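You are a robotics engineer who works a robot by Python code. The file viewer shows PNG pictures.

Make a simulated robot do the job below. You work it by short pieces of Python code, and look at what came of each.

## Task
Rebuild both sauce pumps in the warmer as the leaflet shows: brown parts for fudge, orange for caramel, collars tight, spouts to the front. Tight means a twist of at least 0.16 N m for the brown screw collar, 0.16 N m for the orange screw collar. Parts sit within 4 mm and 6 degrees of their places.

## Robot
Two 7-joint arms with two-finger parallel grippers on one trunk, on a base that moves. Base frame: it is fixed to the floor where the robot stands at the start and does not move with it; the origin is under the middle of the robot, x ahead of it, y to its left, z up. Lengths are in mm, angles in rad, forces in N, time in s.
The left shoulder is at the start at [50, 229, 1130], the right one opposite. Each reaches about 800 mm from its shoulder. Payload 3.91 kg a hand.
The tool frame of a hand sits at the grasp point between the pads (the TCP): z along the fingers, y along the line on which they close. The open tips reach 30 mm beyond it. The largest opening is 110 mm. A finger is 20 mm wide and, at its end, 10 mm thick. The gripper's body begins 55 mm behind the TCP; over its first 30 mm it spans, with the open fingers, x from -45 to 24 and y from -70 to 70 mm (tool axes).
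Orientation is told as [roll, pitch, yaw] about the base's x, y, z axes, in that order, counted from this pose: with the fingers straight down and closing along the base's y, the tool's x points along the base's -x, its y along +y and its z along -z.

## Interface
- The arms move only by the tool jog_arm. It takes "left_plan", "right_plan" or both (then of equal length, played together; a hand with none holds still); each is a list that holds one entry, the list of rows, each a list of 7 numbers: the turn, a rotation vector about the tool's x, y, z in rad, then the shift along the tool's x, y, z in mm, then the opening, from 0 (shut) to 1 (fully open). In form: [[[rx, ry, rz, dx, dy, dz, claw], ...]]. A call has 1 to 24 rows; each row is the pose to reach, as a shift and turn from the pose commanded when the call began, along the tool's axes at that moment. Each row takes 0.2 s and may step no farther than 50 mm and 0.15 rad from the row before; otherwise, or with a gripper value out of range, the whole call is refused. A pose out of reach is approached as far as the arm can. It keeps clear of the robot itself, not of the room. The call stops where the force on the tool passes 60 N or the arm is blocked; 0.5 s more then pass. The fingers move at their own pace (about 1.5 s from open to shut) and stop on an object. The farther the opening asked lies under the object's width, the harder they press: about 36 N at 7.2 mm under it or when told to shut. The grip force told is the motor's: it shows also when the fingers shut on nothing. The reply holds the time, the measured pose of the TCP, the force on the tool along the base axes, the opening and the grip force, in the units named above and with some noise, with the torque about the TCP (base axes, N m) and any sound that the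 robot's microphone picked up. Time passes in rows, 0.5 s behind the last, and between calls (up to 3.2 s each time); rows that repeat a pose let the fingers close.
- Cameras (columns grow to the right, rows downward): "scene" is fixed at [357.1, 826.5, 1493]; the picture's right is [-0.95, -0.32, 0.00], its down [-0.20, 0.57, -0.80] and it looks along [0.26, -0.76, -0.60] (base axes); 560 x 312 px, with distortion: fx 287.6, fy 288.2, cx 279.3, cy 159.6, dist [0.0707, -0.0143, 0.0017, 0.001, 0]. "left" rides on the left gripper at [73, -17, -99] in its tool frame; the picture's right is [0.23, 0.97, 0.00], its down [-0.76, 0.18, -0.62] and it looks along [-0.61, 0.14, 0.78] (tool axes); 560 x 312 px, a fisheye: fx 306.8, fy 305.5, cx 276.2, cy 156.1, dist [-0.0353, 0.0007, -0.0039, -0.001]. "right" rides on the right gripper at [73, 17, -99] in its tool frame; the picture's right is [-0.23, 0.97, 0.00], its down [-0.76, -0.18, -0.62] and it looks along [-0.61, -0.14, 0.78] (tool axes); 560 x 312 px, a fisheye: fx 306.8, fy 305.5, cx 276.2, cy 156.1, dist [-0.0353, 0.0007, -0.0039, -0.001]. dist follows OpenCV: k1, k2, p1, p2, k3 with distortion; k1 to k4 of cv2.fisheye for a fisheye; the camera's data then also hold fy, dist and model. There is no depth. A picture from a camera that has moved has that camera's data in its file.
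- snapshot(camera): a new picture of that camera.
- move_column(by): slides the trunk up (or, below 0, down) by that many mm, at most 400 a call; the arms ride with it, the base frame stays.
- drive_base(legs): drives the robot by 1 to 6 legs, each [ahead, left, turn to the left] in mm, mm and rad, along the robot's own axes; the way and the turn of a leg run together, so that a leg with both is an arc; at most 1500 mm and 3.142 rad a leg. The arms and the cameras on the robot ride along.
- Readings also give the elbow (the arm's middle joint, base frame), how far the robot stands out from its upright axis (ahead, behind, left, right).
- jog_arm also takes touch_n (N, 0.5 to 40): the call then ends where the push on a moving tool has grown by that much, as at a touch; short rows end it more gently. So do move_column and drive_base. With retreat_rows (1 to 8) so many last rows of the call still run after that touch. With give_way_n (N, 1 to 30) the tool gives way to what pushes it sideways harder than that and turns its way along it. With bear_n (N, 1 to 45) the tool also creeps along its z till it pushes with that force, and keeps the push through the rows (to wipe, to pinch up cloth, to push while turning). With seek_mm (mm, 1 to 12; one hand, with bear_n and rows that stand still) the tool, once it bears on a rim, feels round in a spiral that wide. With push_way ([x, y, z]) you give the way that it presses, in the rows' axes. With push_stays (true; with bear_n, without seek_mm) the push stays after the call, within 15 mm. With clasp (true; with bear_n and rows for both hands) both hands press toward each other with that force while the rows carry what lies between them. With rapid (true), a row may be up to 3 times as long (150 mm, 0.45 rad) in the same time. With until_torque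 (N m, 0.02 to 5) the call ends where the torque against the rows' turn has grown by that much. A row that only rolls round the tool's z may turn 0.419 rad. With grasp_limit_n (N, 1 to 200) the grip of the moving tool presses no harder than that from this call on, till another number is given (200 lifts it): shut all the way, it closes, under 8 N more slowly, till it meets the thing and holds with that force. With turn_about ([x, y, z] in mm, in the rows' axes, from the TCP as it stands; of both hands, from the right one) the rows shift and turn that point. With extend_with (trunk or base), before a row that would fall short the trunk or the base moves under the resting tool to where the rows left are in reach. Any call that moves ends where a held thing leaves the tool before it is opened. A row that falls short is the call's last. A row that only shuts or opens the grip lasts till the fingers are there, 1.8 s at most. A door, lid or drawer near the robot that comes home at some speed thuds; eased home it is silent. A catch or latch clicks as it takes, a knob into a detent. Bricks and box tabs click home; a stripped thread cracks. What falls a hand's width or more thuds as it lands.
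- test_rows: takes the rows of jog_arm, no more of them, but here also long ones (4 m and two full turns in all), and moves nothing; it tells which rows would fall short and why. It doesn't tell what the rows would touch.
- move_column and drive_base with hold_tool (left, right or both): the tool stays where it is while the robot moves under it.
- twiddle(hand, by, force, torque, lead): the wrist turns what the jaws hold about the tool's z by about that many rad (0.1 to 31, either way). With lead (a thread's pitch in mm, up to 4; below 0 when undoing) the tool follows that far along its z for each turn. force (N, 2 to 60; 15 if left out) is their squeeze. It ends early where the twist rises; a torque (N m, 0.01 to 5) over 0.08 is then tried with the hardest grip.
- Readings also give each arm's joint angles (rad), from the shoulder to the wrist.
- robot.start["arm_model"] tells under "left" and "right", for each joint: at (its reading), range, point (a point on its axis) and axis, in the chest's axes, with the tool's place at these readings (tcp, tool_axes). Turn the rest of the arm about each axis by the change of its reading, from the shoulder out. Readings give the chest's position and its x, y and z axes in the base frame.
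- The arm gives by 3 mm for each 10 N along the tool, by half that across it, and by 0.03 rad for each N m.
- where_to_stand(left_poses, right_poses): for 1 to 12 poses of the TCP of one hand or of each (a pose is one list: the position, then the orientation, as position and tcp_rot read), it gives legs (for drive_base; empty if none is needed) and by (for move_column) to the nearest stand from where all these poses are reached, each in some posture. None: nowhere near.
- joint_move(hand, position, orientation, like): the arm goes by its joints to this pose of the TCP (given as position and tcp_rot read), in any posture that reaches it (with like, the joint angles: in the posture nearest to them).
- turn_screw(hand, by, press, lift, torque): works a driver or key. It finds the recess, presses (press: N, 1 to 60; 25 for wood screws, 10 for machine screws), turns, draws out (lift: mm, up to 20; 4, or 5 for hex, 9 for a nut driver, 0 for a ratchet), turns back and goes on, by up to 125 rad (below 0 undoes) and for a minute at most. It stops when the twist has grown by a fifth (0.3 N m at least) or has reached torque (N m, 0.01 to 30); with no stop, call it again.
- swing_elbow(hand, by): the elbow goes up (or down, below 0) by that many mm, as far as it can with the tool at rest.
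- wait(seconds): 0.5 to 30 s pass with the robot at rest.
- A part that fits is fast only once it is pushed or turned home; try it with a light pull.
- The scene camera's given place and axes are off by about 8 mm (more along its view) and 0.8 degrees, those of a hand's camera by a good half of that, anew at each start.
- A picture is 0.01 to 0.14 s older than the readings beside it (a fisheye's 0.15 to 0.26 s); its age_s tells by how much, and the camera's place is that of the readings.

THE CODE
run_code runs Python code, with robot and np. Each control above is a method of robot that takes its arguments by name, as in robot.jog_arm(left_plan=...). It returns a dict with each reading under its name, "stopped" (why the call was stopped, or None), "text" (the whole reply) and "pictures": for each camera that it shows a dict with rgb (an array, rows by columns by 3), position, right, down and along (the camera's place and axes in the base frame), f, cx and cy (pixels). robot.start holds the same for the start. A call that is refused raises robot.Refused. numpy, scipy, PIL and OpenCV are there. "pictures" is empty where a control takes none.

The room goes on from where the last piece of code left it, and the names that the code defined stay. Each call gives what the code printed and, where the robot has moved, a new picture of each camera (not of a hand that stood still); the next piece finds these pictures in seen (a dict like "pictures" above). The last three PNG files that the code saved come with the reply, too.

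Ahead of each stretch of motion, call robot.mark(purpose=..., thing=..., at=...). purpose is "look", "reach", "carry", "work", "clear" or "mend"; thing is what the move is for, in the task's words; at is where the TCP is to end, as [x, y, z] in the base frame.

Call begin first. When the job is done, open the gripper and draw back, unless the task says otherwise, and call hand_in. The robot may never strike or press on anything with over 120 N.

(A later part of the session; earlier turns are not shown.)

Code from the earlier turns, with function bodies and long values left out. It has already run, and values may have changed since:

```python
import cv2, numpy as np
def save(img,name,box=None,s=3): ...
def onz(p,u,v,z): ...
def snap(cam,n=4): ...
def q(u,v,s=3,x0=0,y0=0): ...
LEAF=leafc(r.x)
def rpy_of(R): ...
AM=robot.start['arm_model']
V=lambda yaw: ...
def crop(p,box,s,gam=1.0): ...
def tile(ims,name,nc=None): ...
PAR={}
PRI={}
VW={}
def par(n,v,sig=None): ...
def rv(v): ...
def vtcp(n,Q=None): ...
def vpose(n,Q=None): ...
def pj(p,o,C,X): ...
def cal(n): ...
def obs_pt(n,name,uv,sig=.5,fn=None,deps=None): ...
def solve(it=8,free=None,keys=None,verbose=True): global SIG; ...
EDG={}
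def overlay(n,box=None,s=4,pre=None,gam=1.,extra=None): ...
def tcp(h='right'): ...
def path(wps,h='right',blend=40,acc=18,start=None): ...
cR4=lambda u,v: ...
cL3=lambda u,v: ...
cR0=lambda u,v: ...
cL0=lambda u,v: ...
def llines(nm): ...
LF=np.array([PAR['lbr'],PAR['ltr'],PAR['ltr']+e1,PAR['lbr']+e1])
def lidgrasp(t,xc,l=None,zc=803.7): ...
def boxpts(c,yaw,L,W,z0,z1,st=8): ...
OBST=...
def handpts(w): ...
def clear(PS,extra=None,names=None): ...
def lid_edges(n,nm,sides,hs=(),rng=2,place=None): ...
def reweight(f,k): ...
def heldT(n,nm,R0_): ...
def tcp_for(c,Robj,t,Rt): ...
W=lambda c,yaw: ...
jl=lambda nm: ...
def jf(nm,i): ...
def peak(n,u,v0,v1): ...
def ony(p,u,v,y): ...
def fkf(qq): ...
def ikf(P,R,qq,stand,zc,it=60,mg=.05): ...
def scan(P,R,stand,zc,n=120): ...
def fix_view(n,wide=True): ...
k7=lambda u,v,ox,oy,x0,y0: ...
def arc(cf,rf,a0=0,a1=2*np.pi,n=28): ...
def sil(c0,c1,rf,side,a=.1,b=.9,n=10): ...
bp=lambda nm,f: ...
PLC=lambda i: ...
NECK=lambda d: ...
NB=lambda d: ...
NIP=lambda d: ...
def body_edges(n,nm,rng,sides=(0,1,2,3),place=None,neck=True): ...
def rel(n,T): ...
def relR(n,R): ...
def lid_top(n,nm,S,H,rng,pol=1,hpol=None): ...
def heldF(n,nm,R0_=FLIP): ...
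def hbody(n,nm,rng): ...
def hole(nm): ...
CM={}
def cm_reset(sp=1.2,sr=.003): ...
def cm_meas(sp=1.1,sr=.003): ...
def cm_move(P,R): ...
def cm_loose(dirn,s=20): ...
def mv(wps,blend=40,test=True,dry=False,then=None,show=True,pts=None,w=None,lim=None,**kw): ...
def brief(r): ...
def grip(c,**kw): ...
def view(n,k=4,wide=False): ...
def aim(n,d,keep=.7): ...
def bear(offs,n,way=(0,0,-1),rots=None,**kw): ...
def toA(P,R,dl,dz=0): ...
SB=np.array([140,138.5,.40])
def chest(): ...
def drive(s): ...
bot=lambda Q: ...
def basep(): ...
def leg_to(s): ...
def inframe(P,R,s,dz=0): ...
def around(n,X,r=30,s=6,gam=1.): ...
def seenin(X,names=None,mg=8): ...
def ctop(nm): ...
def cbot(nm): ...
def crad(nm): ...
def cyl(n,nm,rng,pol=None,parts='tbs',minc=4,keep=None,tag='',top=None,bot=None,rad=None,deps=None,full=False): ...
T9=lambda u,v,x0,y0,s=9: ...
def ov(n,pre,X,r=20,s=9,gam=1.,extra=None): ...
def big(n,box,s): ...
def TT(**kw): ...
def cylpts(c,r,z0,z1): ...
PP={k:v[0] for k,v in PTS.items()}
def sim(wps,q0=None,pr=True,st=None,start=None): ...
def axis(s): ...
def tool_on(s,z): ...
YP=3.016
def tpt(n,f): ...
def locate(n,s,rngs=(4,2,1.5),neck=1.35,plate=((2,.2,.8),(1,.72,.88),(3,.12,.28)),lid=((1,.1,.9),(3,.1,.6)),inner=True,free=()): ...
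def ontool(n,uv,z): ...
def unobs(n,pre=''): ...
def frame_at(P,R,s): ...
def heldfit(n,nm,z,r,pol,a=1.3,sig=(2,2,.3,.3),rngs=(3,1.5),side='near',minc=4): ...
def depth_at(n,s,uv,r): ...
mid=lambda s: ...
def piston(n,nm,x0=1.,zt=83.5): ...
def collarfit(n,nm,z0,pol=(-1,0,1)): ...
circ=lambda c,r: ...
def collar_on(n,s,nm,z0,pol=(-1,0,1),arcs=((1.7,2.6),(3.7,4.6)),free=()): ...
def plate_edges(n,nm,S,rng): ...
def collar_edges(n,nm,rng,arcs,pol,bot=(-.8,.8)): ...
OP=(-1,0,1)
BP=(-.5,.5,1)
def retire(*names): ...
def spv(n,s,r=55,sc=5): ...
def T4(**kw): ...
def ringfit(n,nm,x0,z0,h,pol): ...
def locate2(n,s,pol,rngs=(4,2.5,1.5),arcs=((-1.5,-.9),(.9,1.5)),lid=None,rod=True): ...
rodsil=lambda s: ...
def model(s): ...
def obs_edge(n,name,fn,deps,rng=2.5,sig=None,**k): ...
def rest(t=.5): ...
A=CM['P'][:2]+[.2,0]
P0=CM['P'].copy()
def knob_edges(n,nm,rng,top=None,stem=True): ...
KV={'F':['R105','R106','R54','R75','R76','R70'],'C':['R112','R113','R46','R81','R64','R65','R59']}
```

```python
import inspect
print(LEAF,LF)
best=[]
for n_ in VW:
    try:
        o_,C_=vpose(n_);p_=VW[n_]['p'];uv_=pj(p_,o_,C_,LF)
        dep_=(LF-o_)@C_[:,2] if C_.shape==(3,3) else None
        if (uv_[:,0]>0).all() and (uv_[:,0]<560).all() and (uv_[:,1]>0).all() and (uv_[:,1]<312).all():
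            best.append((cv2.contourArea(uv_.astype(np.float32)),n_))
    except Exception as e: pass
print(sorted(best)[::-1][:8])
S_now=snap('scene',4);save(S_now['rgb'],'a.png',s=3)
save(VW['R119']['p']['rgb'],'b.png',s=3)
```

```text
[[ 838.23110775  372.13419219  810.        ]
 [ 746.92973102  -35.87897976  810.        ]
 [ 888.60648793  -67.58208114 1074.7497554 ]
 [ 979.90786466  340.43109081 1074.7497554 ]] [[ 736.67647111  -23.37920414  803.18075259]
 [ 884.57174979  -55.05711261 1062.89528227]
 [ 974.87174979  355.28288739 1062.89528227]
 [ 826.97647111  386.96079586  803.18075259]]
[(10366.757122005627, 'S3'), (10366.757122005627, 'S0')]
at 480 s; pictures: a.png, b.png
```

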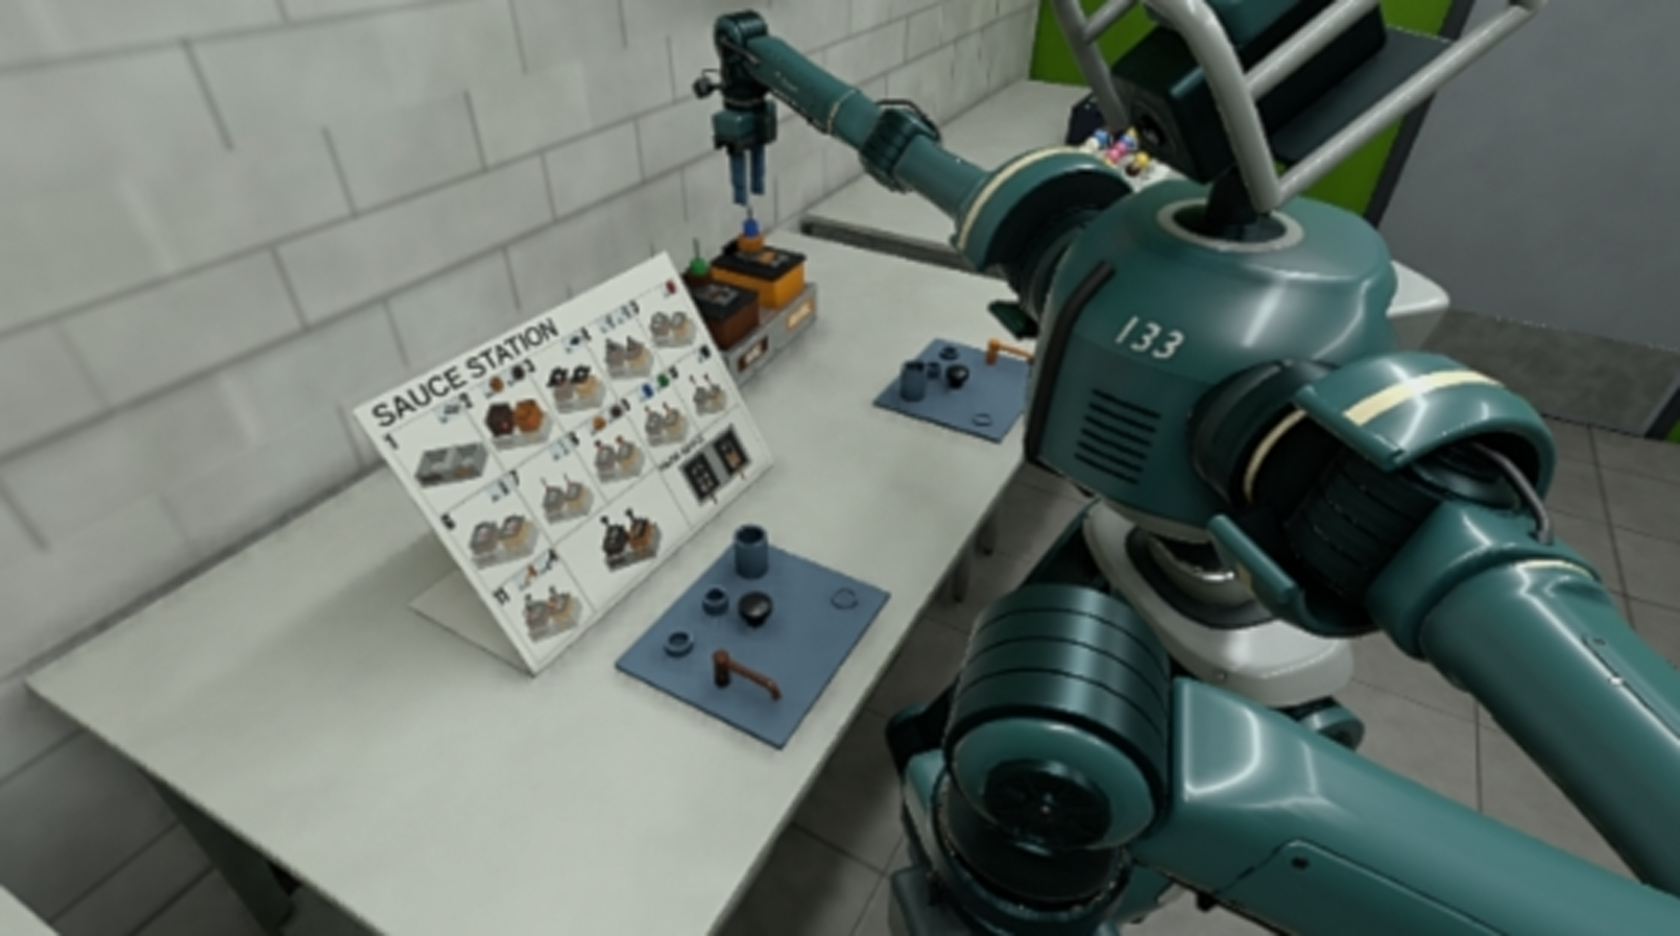

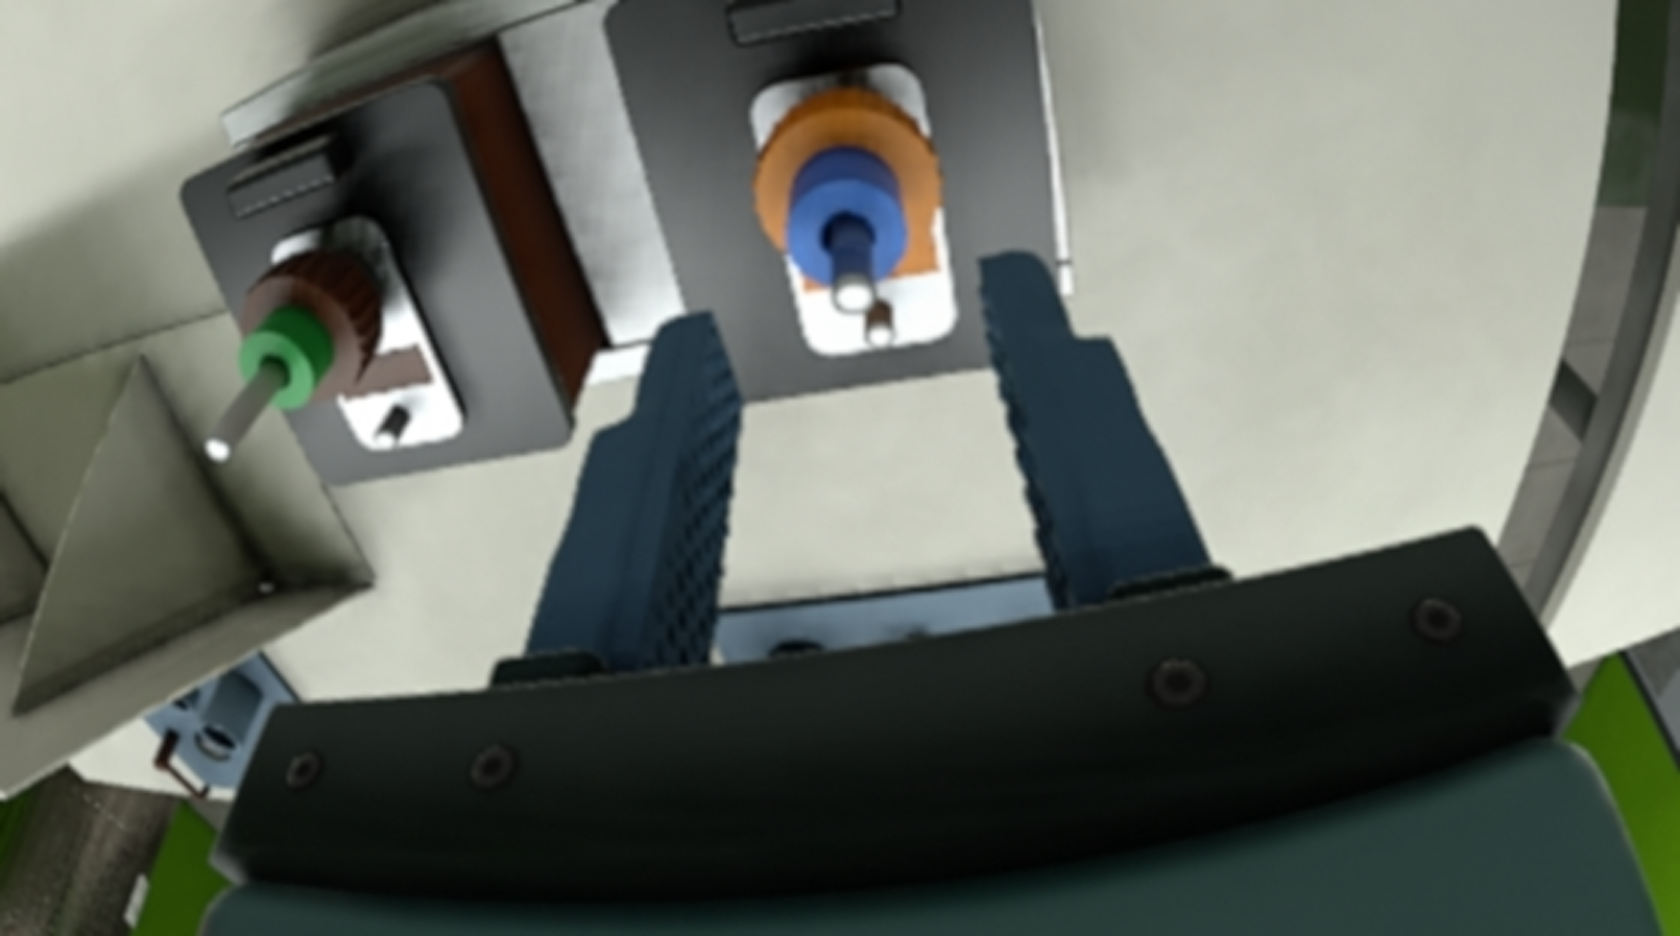

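```python
def rectv(n,C,s=3,ab=(-.02,1.02,-.02,1.02)):
    p=VW[n]['p'];o,Cc=vpose(n)
    W=np.linalg.norm(C[1]-C[0]);H=np.linalg.norm(C[3]-C[0])
    a,b=np.meshgrid(np.linspace(ab[0],ab[1],int(W*s*(ab[1]-ab[0]))),np.linspace(ab[3],ab[2],int(H*s*(ab[3]-ab[2]))))
    P=C[0]+a.reshape(-1,1)*(C[1]-C[0])+b.reshape(-1,1)*(C[3]-C[0])
    uv=pj(p,o,Cc,P).astype(np.float32)
    return cv2.remap(p['rgb'],uv[:,0].reshape(a.shape),uv[:,1].reshape(a.shape),cv2.INTER_CUBIC)
LC4=LF[[3,0,1,2]]
res=[]
for n_ in VW:
    o_,C_=vpose(n_);p_=VW[n_]['p']
    X=np.array([LC4[0]+a*(LC4[1]-LC4[0])+b*(LC4[3]-LC4[0]) for a in np.linspace(0,1,11) for b in np.linspace(0,.6,7)])
    uv_=pj(p_,o_,C_,X);ok=(uv_[:,0]>0)&(uv_[:,0]<560)&(uv_[:,1]>0)&(uv_[:,1]<(312 if n_[0]=='S' else 200))
    if ok.sum()>25: res.append((n_,int(ok.sum()),round(float(np.linalg.norm(X.mean(0)-o_)))))
print(res)
```

```text
[('R0', 35, 722), ('R1', 33, 634), ('R2', 30, 719), ('L0', 28, 530), ('L1', 66, 403), ('L3', 41, 697), ('S0', 77, 1014), ('L2', 37, 515), ('S3', 77, 1014), ('R37', 38, 537), ('R38', 27, 535), ('R42', 43, 408), ('R48', 30, 668), ('R72', 26, 531), ('R77', 37, 538), ('R80', 32, 536), ('R104', 55, 523)]
at 480 s; pictures: none, as the robot has not moved
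```

```python
save(rectv('L1',LC4,s=3.6),'a.png',s=1)
save(VW['L1']['p']['rgb'],'b.png',s=3)
```

```text
at 480 s; pictures: a.png, b.png
```

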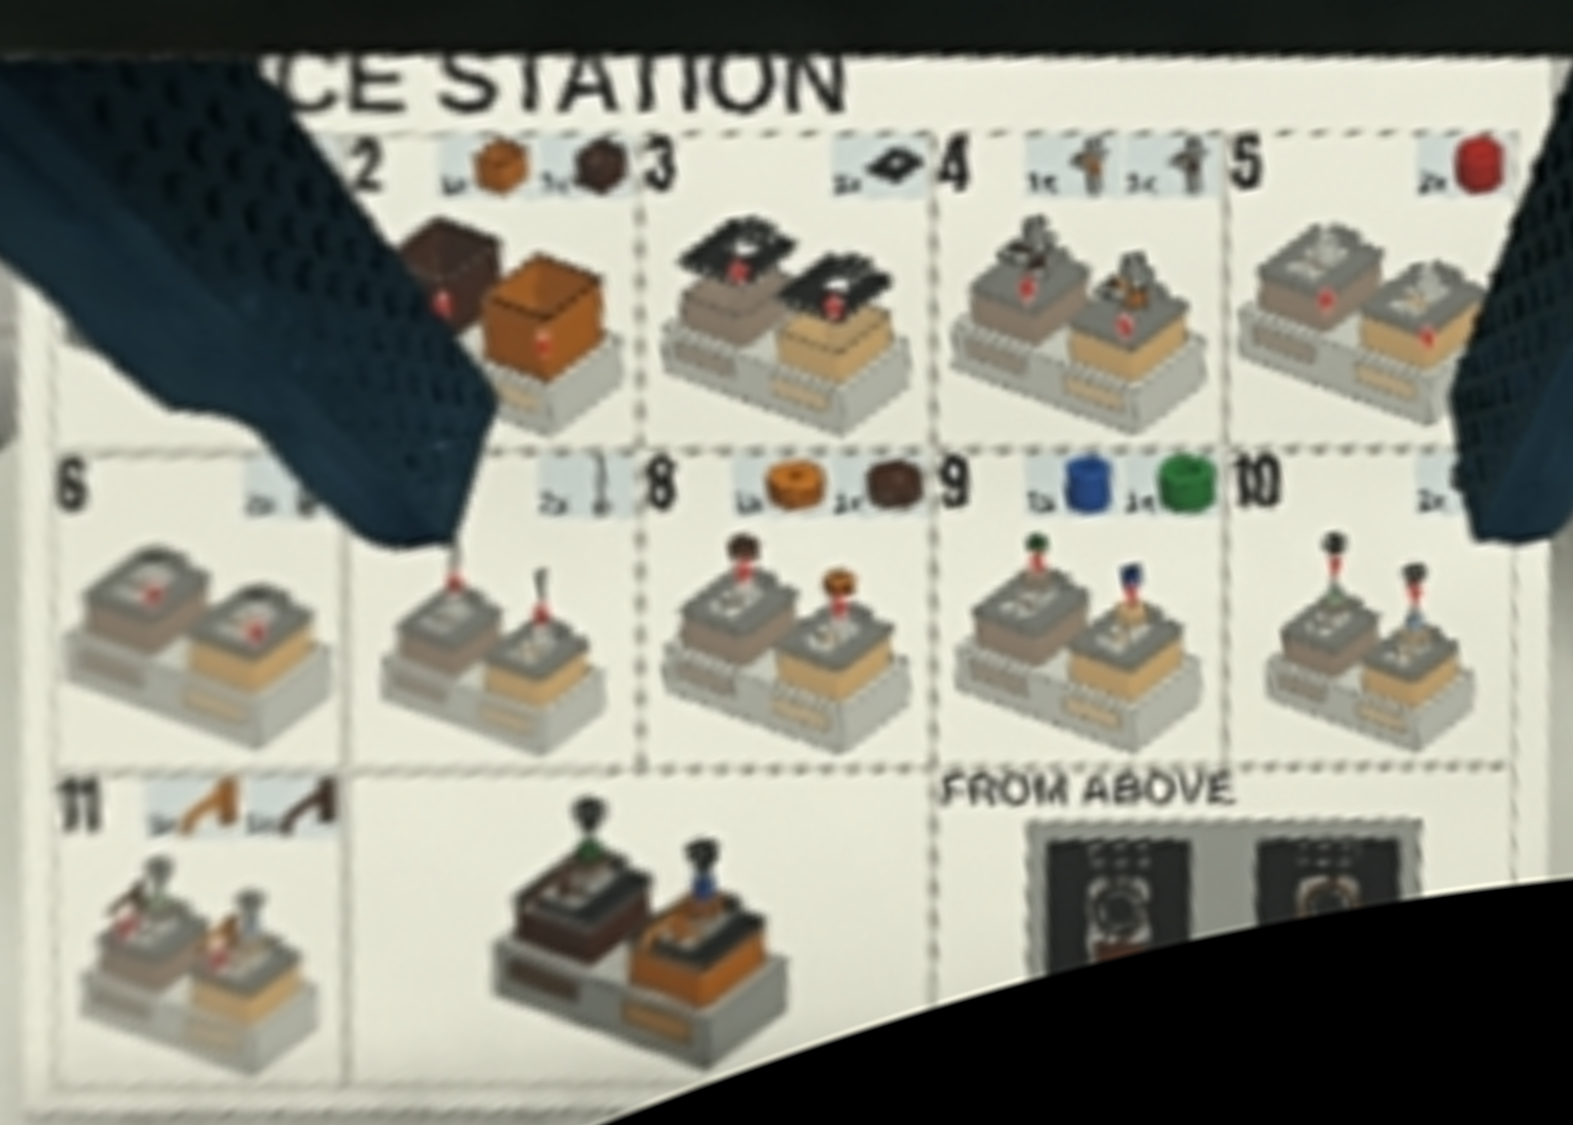

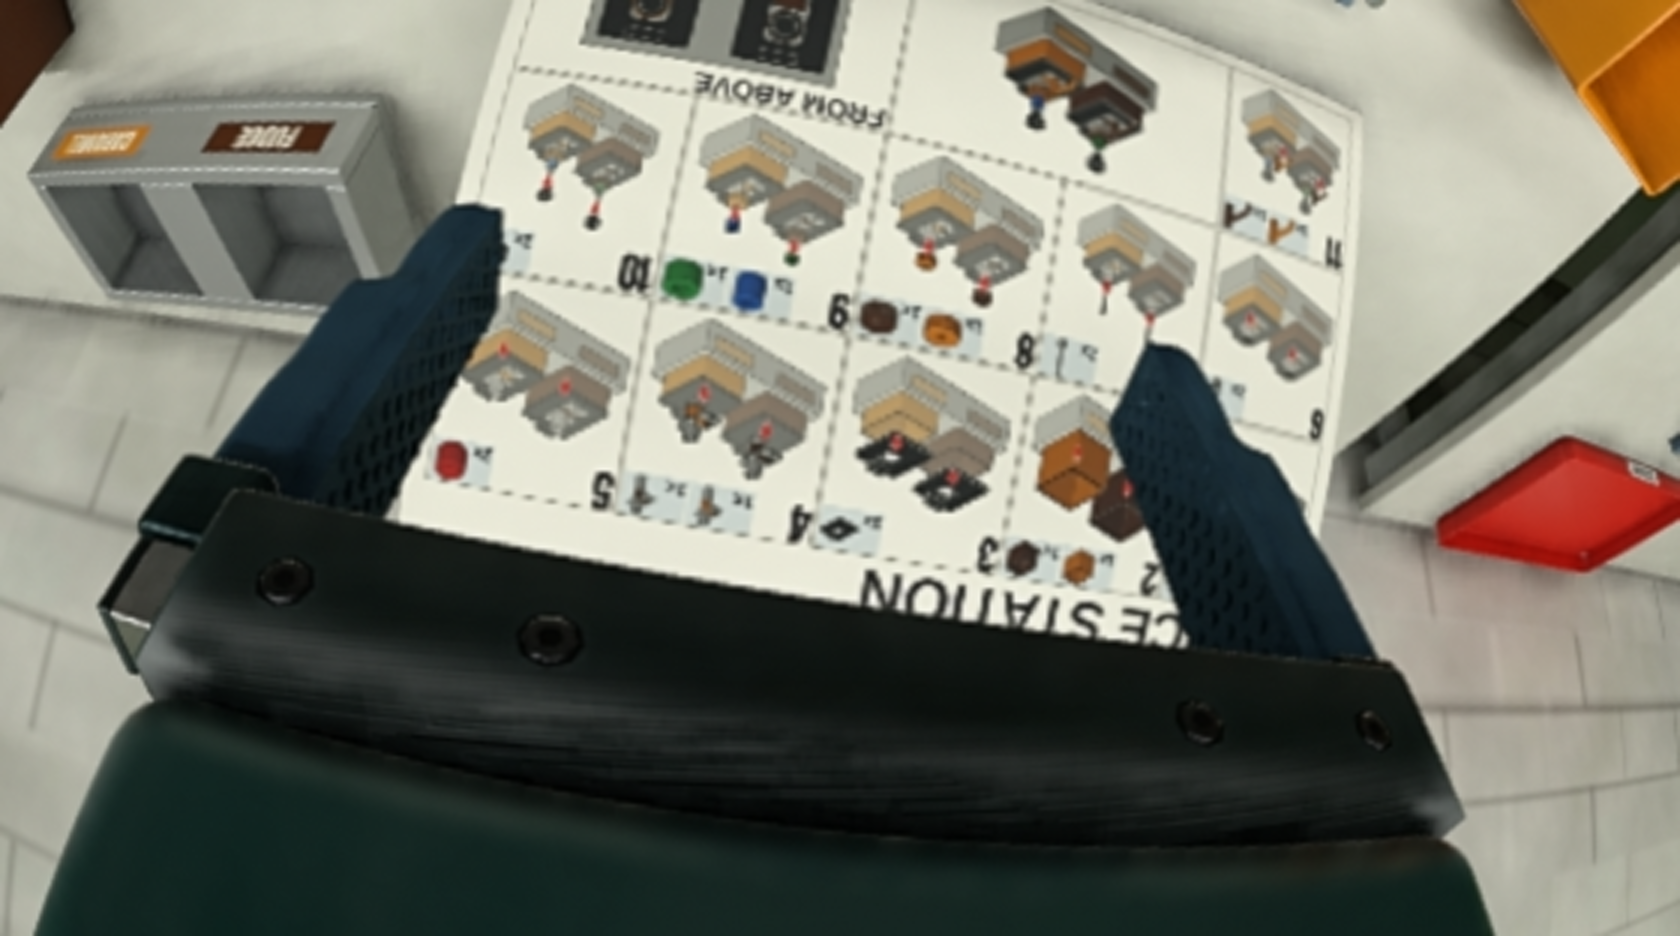

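```python
print(PAR['qC'],PAR['qF'])
G=np.r_[PAR['qC'][:2],850.]
for yw in (2.96,3.3,2.6):
    wps=[((835,-330,1040),V(YP),.42),((650,-310,960),V(yw),.42),(G+[0,0,50],V(yw),.42),(G,None,.42,12)]
    print(yw);r=mv(wps,dry=True)
for k_ in OBST: print(k_,OBST[k_].min(0).round(),OBST[k_].max(0).round())
```

```text
[ 550.5747656  -298.57073273  831.95738433   17.28147729   10.42545239
    8.41862187] [644.08530798 248.15585093 830.27500521  17.510614    11.34867562
  10.79634091]
2.96
16 rows (each 1): right hand would fall short: row 8, 9, 10, 11, 12 (row 8: joint 2 at its end (1 is at the shoulder); short by 30.0 mm and 0.0 rad; another posture of the arm reaches the last pose; with extend_with the robot looks for a place from which the rows are in reach)
3.3
16 rows (each 1): right hand would fall short: row 8, 9, 10, 11, 12 (row 8: joint 2 at its end (1 is at the shoulder); short by 30.0 mm and 0.017 rad; another posture of the arm reaches the last pose; with extend_with the robot looks for a place from which the rows are in reach)
2.6
16 rows (each 1): right hand would fall short: row 8, 9, 10, 11, 12 (row 8: joint 2 at its end (1 is at the shoulder); short by 30.0 mm and 0.017 rad; another posture of the arm reaches the last pose; with extend_with the robot looks for a place from which the rows are in reach)
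leaf [737. -55. 803.] [ 975.  387. 1063.]
jarF [ 858. -289.  860.] [ 991. -173.  913.]
jarC [ 839. -437.  860.] [ 973. -321.  913.]
warmer [ 825. -452.  802.] [1005. -158.  867.]
lidF [ 857. -290.  913.] [ 993. -171.  940.]
lidC [ 838. -438.  913.] [ 974. -320.  940.]
pumpF [ 914. -254.  920.] [ 955. -213.  973.]
tubeF [661. 156. 802.] [699. 194. 858.]
tubeC [ 584. -268.  802.] [ 622. -230.  858.]
knobF [629. 233. 802.] [663. 267. 832.]
spoutF [581. 328. 802.] [649. 349. 845.]
knobC [ 533. -315.  802.] [ 567. -281.  832.]
spoutC [ 454. -391.  802.] [ 521. -370.  845.]
pumpC [ 896. -403.  920.] [ 937. -362.  957.]
rodF [ 929. -239.  950.] [ 939. -229. 1004.]
rodC [ 911. -387.  950.] [ 921. -377. 1004.]
at 480 s; pictures: scene
```

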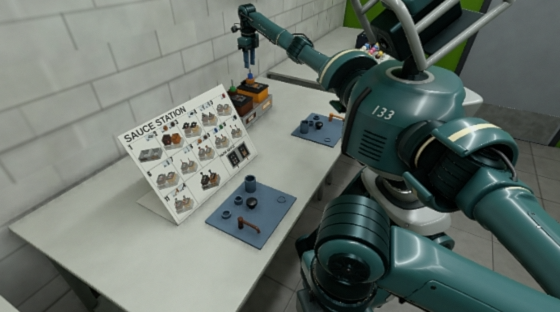

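```python
print([ (j['range']) for j in AM['right']['joints']] if 'joints' in AM['right'] else AM['right'].keys())
wps=[((835,-340,1030),V(YP),.42),((700,-330,900),V(2.96),.42),(G+[0,0,30],V(2.96),.42),(G,None,.42,12)]
r=mv(wps,dry=True)
o_=sim(wps)
```

```text
dict_keys(['at', 'range', 'point', 'axis', 'slides', 'tcp', 'tool_axes'])
15 rows (each 1): every row is in reach
[ 905. -376. 1044.] [ 0.66  1.7  -0.53  0.79 -1.59  1.74 -0.1 ] 0.0 [ 621. -292. 1185.]
[ 877. -362. 1038.] [ 0.76  1.89 -0.89  1.06 -1.32  1.59  0.01] 0.0 [ 581. -309. 1218.]
[ 839. -345. 1026.] [ 0.85  2.04 -1.09  1.33 -1.23  1.47  0.11] 0.0 [ 540. -321. 1239.]
[ 804. -338. 1000.] [ 0.9   2.14 -1.24  1.52 -1.21  1.35  0.16] 0.1 [ 510. -326. 1249.]
[ 771. -335.  969.] [ 0.94  2.22 -1.38  1.66 -1.22  1.23  0.2 ] 0.0 [ 486. -329. 1253.]
[ 738. -333.  937.] [ 0.97  2.28 -1.51  1.77 -1.25  1.1   0.23] 0.0 [ 467. -331. 1256.]
[ 703. -329.  909.] [ 0.98  2.33 -1.64  1.88 -1.29  0.99  0.26] 0.0 [ 449. -330. 1259.]
[ 662. -322.  895.] [ 0.98  2.42 -1.73  2.   -1.35  0.9   0.28] 0.0 [ 424. -326. 1269.]
[ 618. -313.  889.] [ 0.95  2.52 -1.81  2.12 -1.4   0.8   0.29] 0.2 [ 399. -316. 1286.]
[ 578. -304.  884.] [ 0.58  2.5  -1.88  2.22 -1.2   0.41  0.14] 0.0 [ 451. -281. 1345.]
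[ 556. -300.  878.] [ 0.56  2.52 -1.94  2.27 -1.25  0.34  0.15] 0.0 [ 450. -278. 1349.]
[ 551. -299.  871.] [ 0.54  2.49 -1.97  2.27 -1.28  0.29  0.18] 0.0 [ 460. -280. 1346.]
[ 551. -299.  859.] [ 0.52  2.43 -1.98  2.25 -1.32  0.23  0.23] 0.0 [ 475. -283. 1340.]
[ 551. -299.  852.] [ 0.49  2.39 -1.99  2.24 -1.34  0.19  0.27] 0.0 [ 487. -285. 1335.]
[ 551. -299.  850.] [ 0.49  2.38 -1.99  2.24 -1.35  0.18  0.28] 0.1 [ 490. -285. 1334.]
at 480 s; pictures: scene
```

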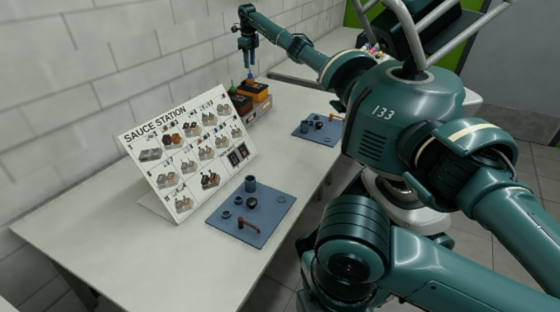

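```python
OBST['pumpC']=np.r_[OBST['pumpC'],cylpts(PAR['pC'][:2],11,957,981)]
G=np.r_[PAR['qC'][:2],850.]
Pa,Ra=inframe(G+[0,0,55],V(2.96),SB);print(Pa,rpy_of(Ra))
wps=[((835,-315,1040),V(YP),.42),(Pa,Ra,.42)]
PS,_=path(wps,start=(CM['P'],CM['R']));clear(PS)
robot.mark(purpose='reach',thing='black knob for the caramel pump',at=[float(x) for x in G])
r=mv(wps,lim=6)
r=drive(SB)
rest();p=view('R120');save(p['rgb'],'a.png',s=3);print(tcp()[0],rpy_of(tcp()[1]))
```

```text
[ 767.01068364 -215.69916473  905.        ] [ 0.          0.         -3.09226429]
10 {'leaf': (104, 9), 'jarF': (57, 5), 'jarC': (58, 4), 'warmer': (64, 6), 'lidF': (54, 4), 'lidC': (51, 4), 'pumpF': (58, 9), 'tubeF': (318, 9), 'tubeC': (137, 9), 'knobF': (403, 9), 'spoutF': (491, 9), 'knobC': (202, 9), 'spoutC': (251, 9), 'pumpC': (35, 0), 'rodF': (54, 6), 'rodC': (15, 0)}
t=482.2 p=[767.2, -214.7, 905.5] rot=[0.0, -0.001, -3.095] F=[-0.3, 0.1, -0.4] M=[0.0, -0.01, 0.01] w=45.4 g=0.1
   q=[0.862, 2.086, -1.37, 1.963, -1.407, 1.054, 0.454] el=[526.0, -321.8, 1240.7]
   rows 10 off [-0.8  0.3  1.2] [-0.001  0.001 -0.003]
t=483.9 p=[550.3, -298.4, 907.5] rot=[0.0, 0.001, 2.952] F=[0.1, 0.3, -0.3] M=[-0.04, 0.01, -0.03] w=45.4 g=0.1
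   q=[0.862, 2.086, -1.37, 1.963, -1.407, 1.054, 0.452] el=[293.0, -347.1, 1242.9]
   base [141.6, 141.8, 0.4] (array([ 142.4,  139.5, 1151.7]), 0.39619886522161535)
[ 549.64480005 -299.17562246  907.20125457] [ 5.65464394e-04 -1.18650528e-03  2.95330007e+00]
at 484 s; pictures: scene, right, left, a.png
```

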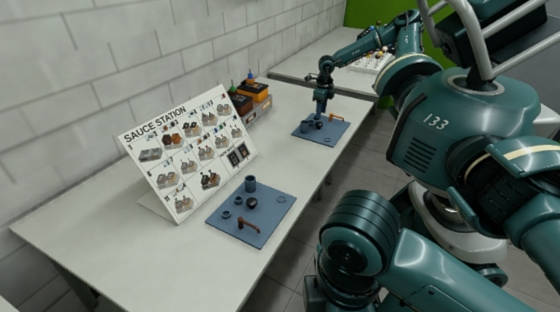

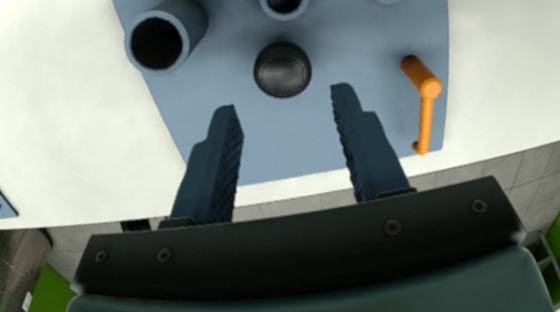

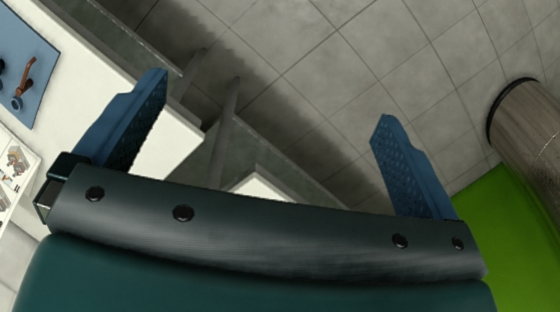

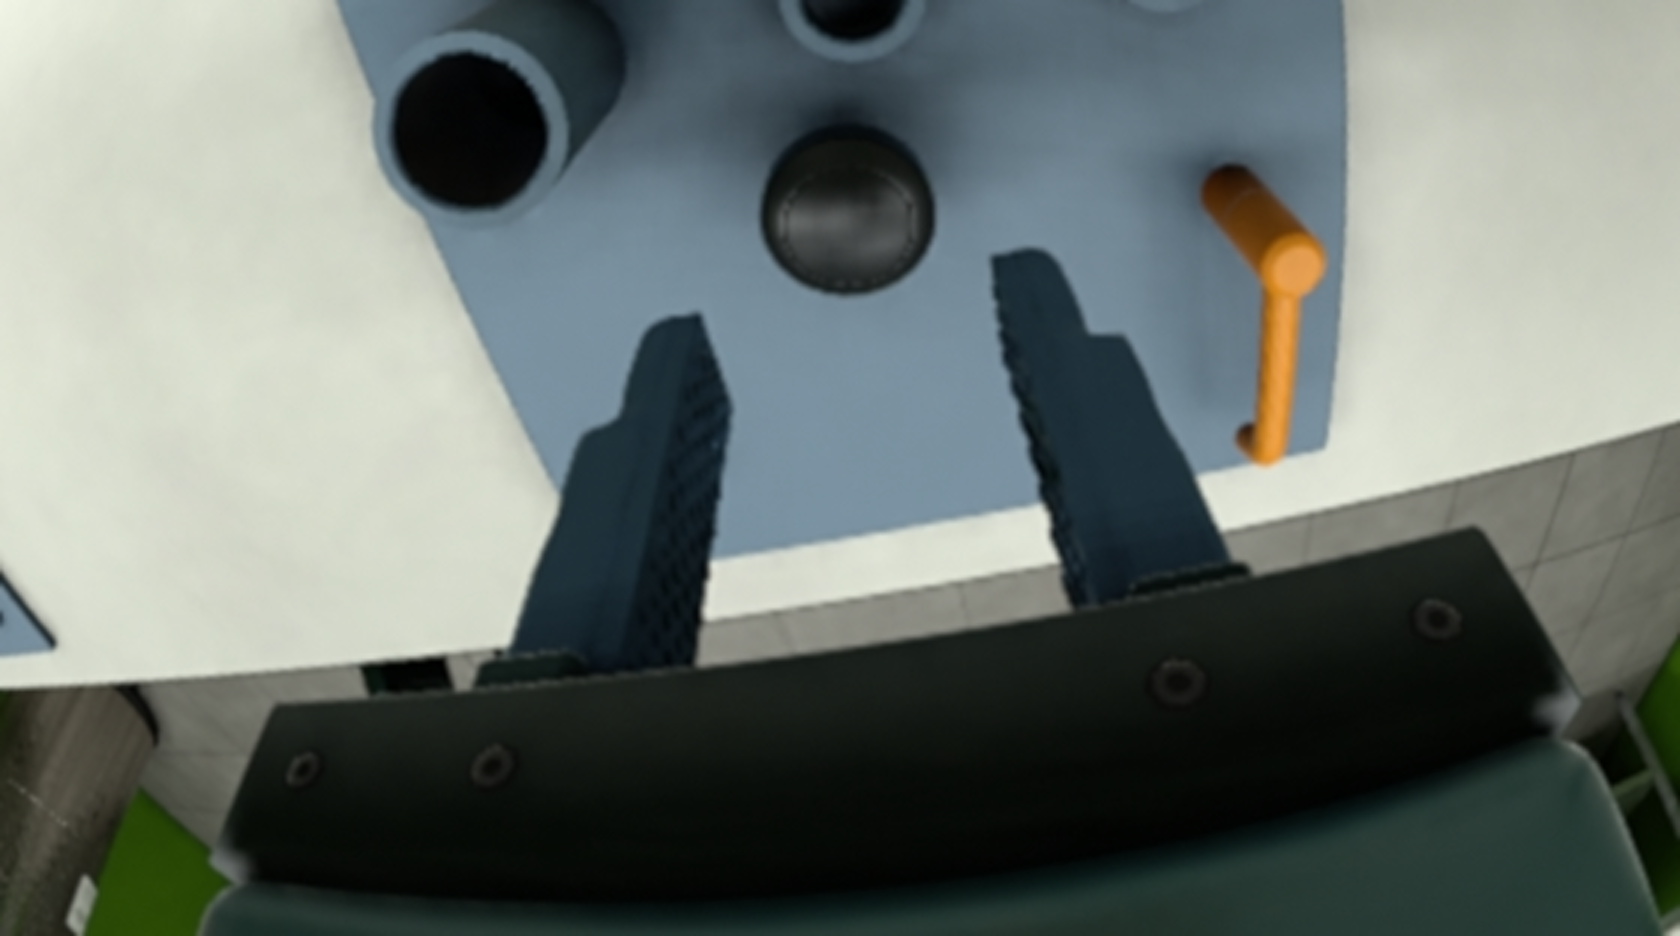

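```python
print([ (v,nm) for (v,nm) in EDG if nm.startswith('qC')])
print(onz(cal('R120'),*q(848,209,3,0,0),827))
ims=[]
for n_ in sorted({v for (v,nm) in EDG if nm.startswith('qC')})+['R120']:
    o_,C_=vpose(n_);u=pj(VW[n_]['p'],o_,C_,np.array([[550.6,-298.6,822]]))[0];x0=int(np.clip(u[0]-45,0,470));y0=int(np.clip(u[1]-45,0,222))
    ims.append(crop(VW[n_]['p'],(x0,y0,x0+90,y0+90),6,.6));print(n_,(o_-[550.6,-298.6,822]).round())
tile(ims,'a.png',3)
```

```text
[('R112', 'qCfar'), ('R112', 'qCfar2'), ('R112', 'qCnear'), ('R112', 'qCb0'), ('R112', 'qCb1'), ('R112', 'qCst'), ('R113', 'qCfar'), ('R113', 'qCfar2'), ('R113', 'qCb0'), ('R113', 'qCb1'), ('R113', 'qCst'), ('R46', 'qCfar'), ('R46', 'qCfar2'), ('R46', 'qCnear'), ('R46', 'qCb0'), ('R46', 'qCb1'), ('R81', 'qCfar'), ('R81', 'qCfar2'), ('R81', 'qCnear'), ('R81', 'qCb0'), ('R81', 'qCb1'), ('R81', 'qCst'), ('R64', 'qCfar'), ('R64', 'qCfar2'), ('R64', 'qCnear'), ('R64', 'qCb0'), ('R64', 'qCb1'), ('R65', 'qCfar'), ('R65', 'qCfar2'), ('R65', 'qCnear'), ('R59', 'qCnear'), ('R59', 'qCb0'), ('R113', 'qCnear')]
[ 550.93416972 -299.30781608  827.        ]
R112 [ -67. -113.  181.]
R113 [ -68. -113.  121.]
R46 [123.  24. 207.]
R59 [ 45.  56. 176.]
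R64 [109. -44. 208.]
R65 [110. -44. 160.]
R81 [  97. -111.  221.]
R120 [ 68. -27. 183.]
at 484 s; pictures: a.png
```

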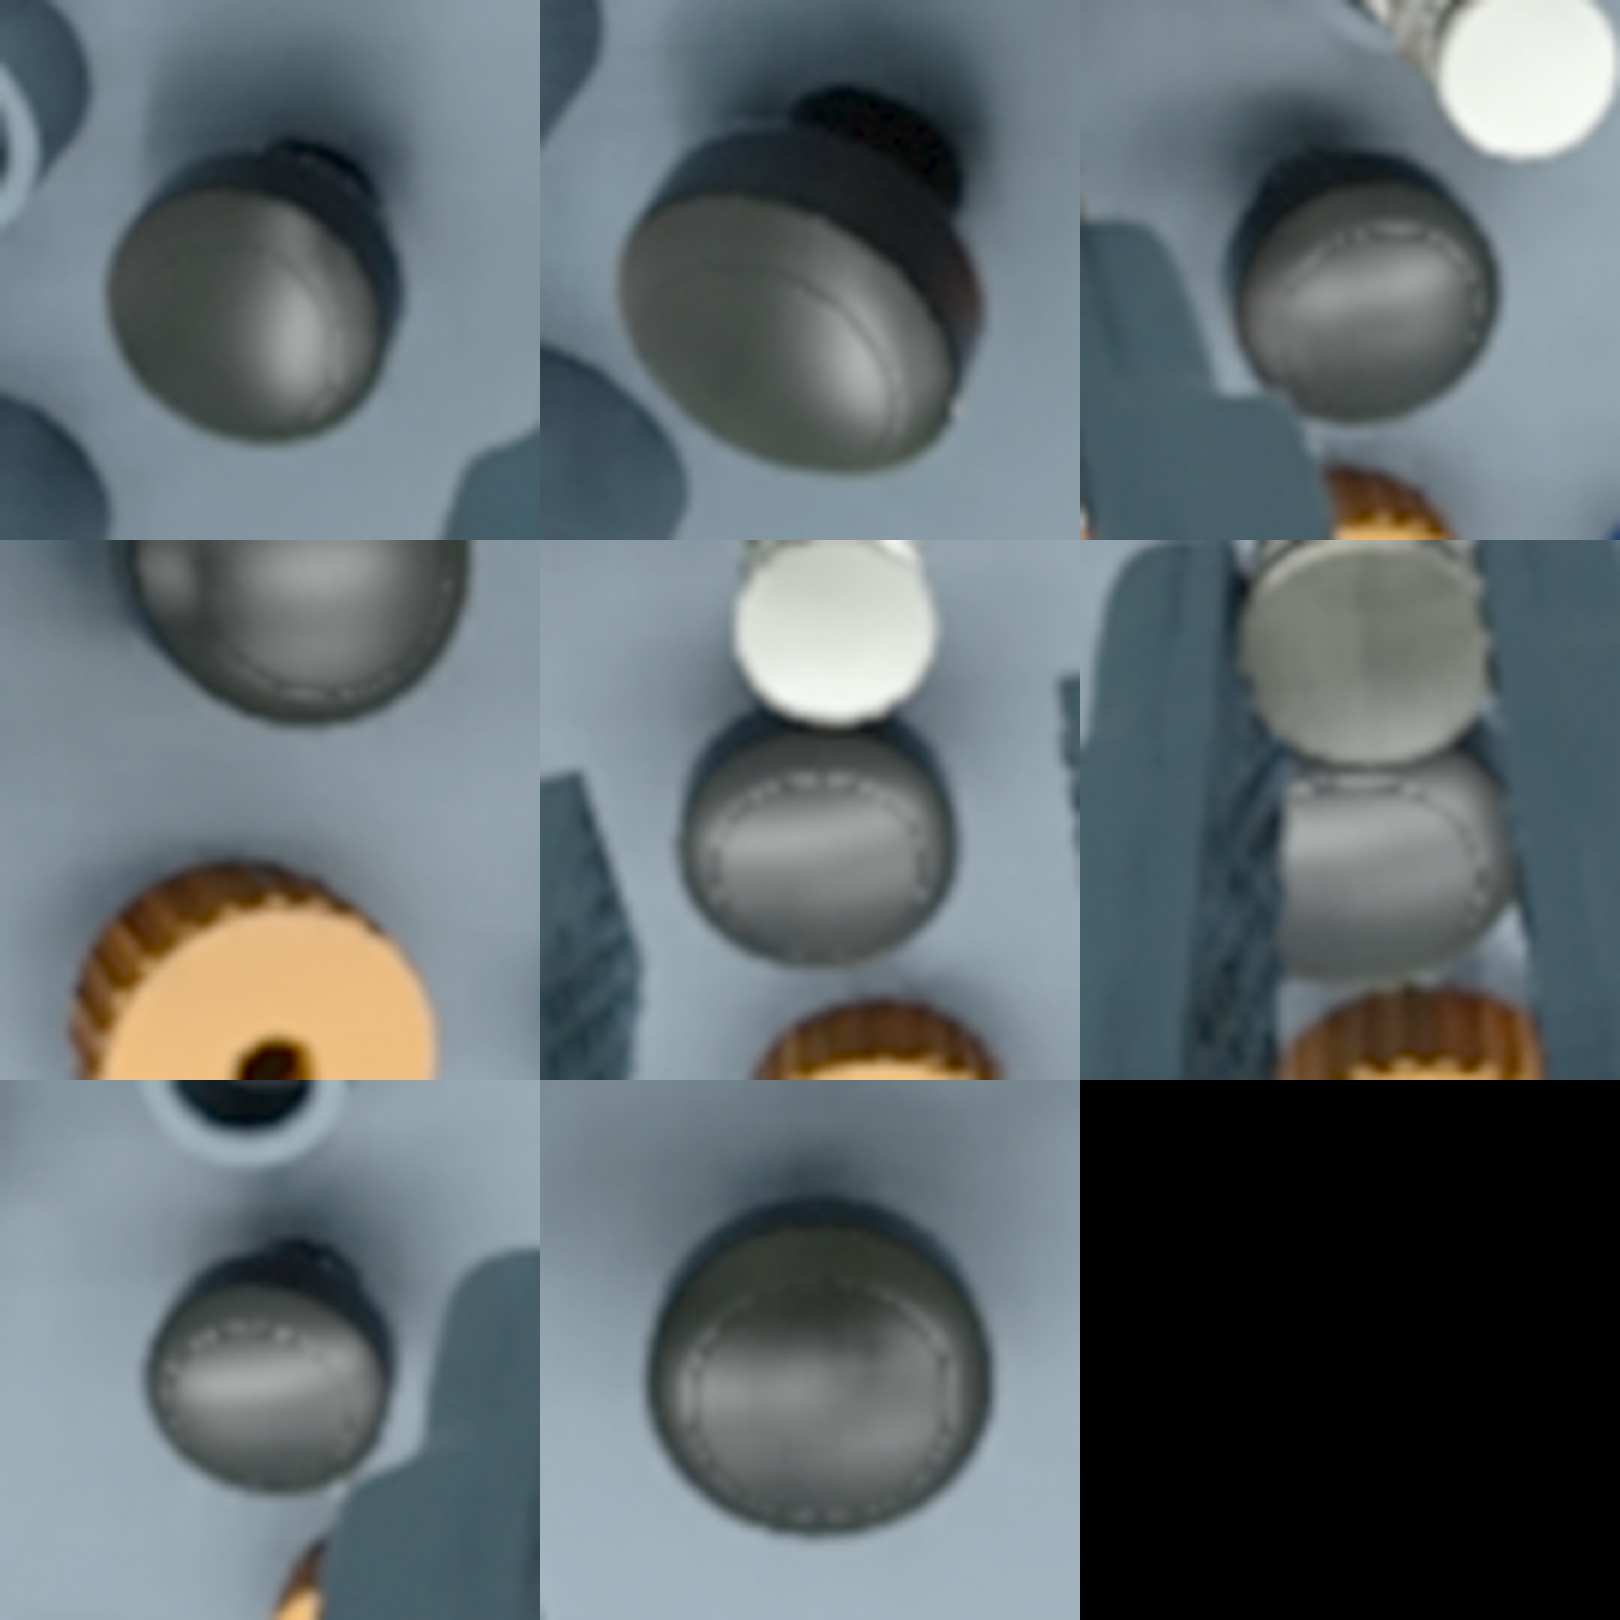

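```python
n='R120'
for rng in (4,2.5,1.5):
    knob_edges(n,'qC',rng,stem=False)
    obs_edge(n,'qCb2',arc(lambda Q:ctop('qC')(Q)-[0,0,Q['qC'][4]],crad('qC'),-.65,.65,8),['qC'],rng,pol=1,minc=4,wt=4)
    solve(free=['v_'+n],verbose=False)
print(PAR['v_'+n].round(3),vtcp(n)[0].round(2),CM['P'].round(2),PRI['v_'+n])
save(overlay(n,(235,25,330,115),9,'qC',.7),'a.png',s=1)
print((vtcp(n)[0]-np.r_[PAR['qC'][:2],0]).round(2))
```

```text
[-0.503  0.548 -0.891  0.     0.     0.   ] [ 549.08 -298.71  906.24] [ 550.39 -299.24  906.77] (array([0., 0., 0., 0., 0., 0.]), array([0.5  , 0.5  , 0.5  , 0.001, 0.001, 0.001]))
[-1.5000e+00 -1.4000e-01  9.0624e+02]
at 484 s; pictures: a.png
```

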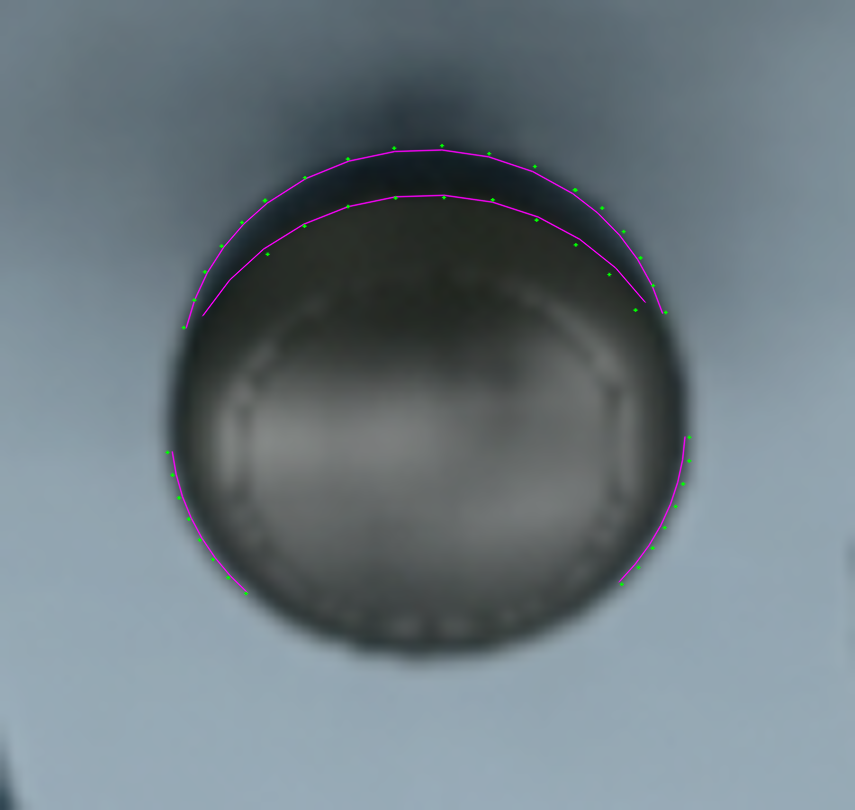

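```python
d=np.r_[PAR['qC'][:2],846.]-vtcp('R120')[0];A=aim('R120',d,keep=.5);print(A.round(2))
OBST.pop('knobC')
wps=[(A+[0,0,22],V(2.96),.42,20),(A,None,.42,12)]
PS,_=path(wps,start=(CM['P'],CM['R']));clear(PS,names=['tubeC','spoutC'])
robot.mark(purpose='reach',thing='black knob for the caramel pump',at=[float(x) for x in A])
r=mv(wps,blend=10,then=0.)
p=view('R121');save(p['rgb'],'a.png',s=3)
```

```text
[ 551.23 -298.84  846.26]
6 {'tubeC': (21, 5), 'spoutC': (49, 1)}
t=487.2 p=[550.8, -298.4, 845.5] rot=[0.0, -0.001, 2.952] F=[-0.9, 0.1, -1.1] M=[0.0, -0.02, -0.04] w=34.4 g=36.4
   q=[0.808, 1.972, -1.485, 1.902, -1.482, 0.894, 0.496] el=[324.7, -350.5, 1223.7]
   rows 7 off [-0.3 -0.1 -0.1] [-0.     0.002 -0.007]
at 487 s; pictures: scene, right, a.png
```

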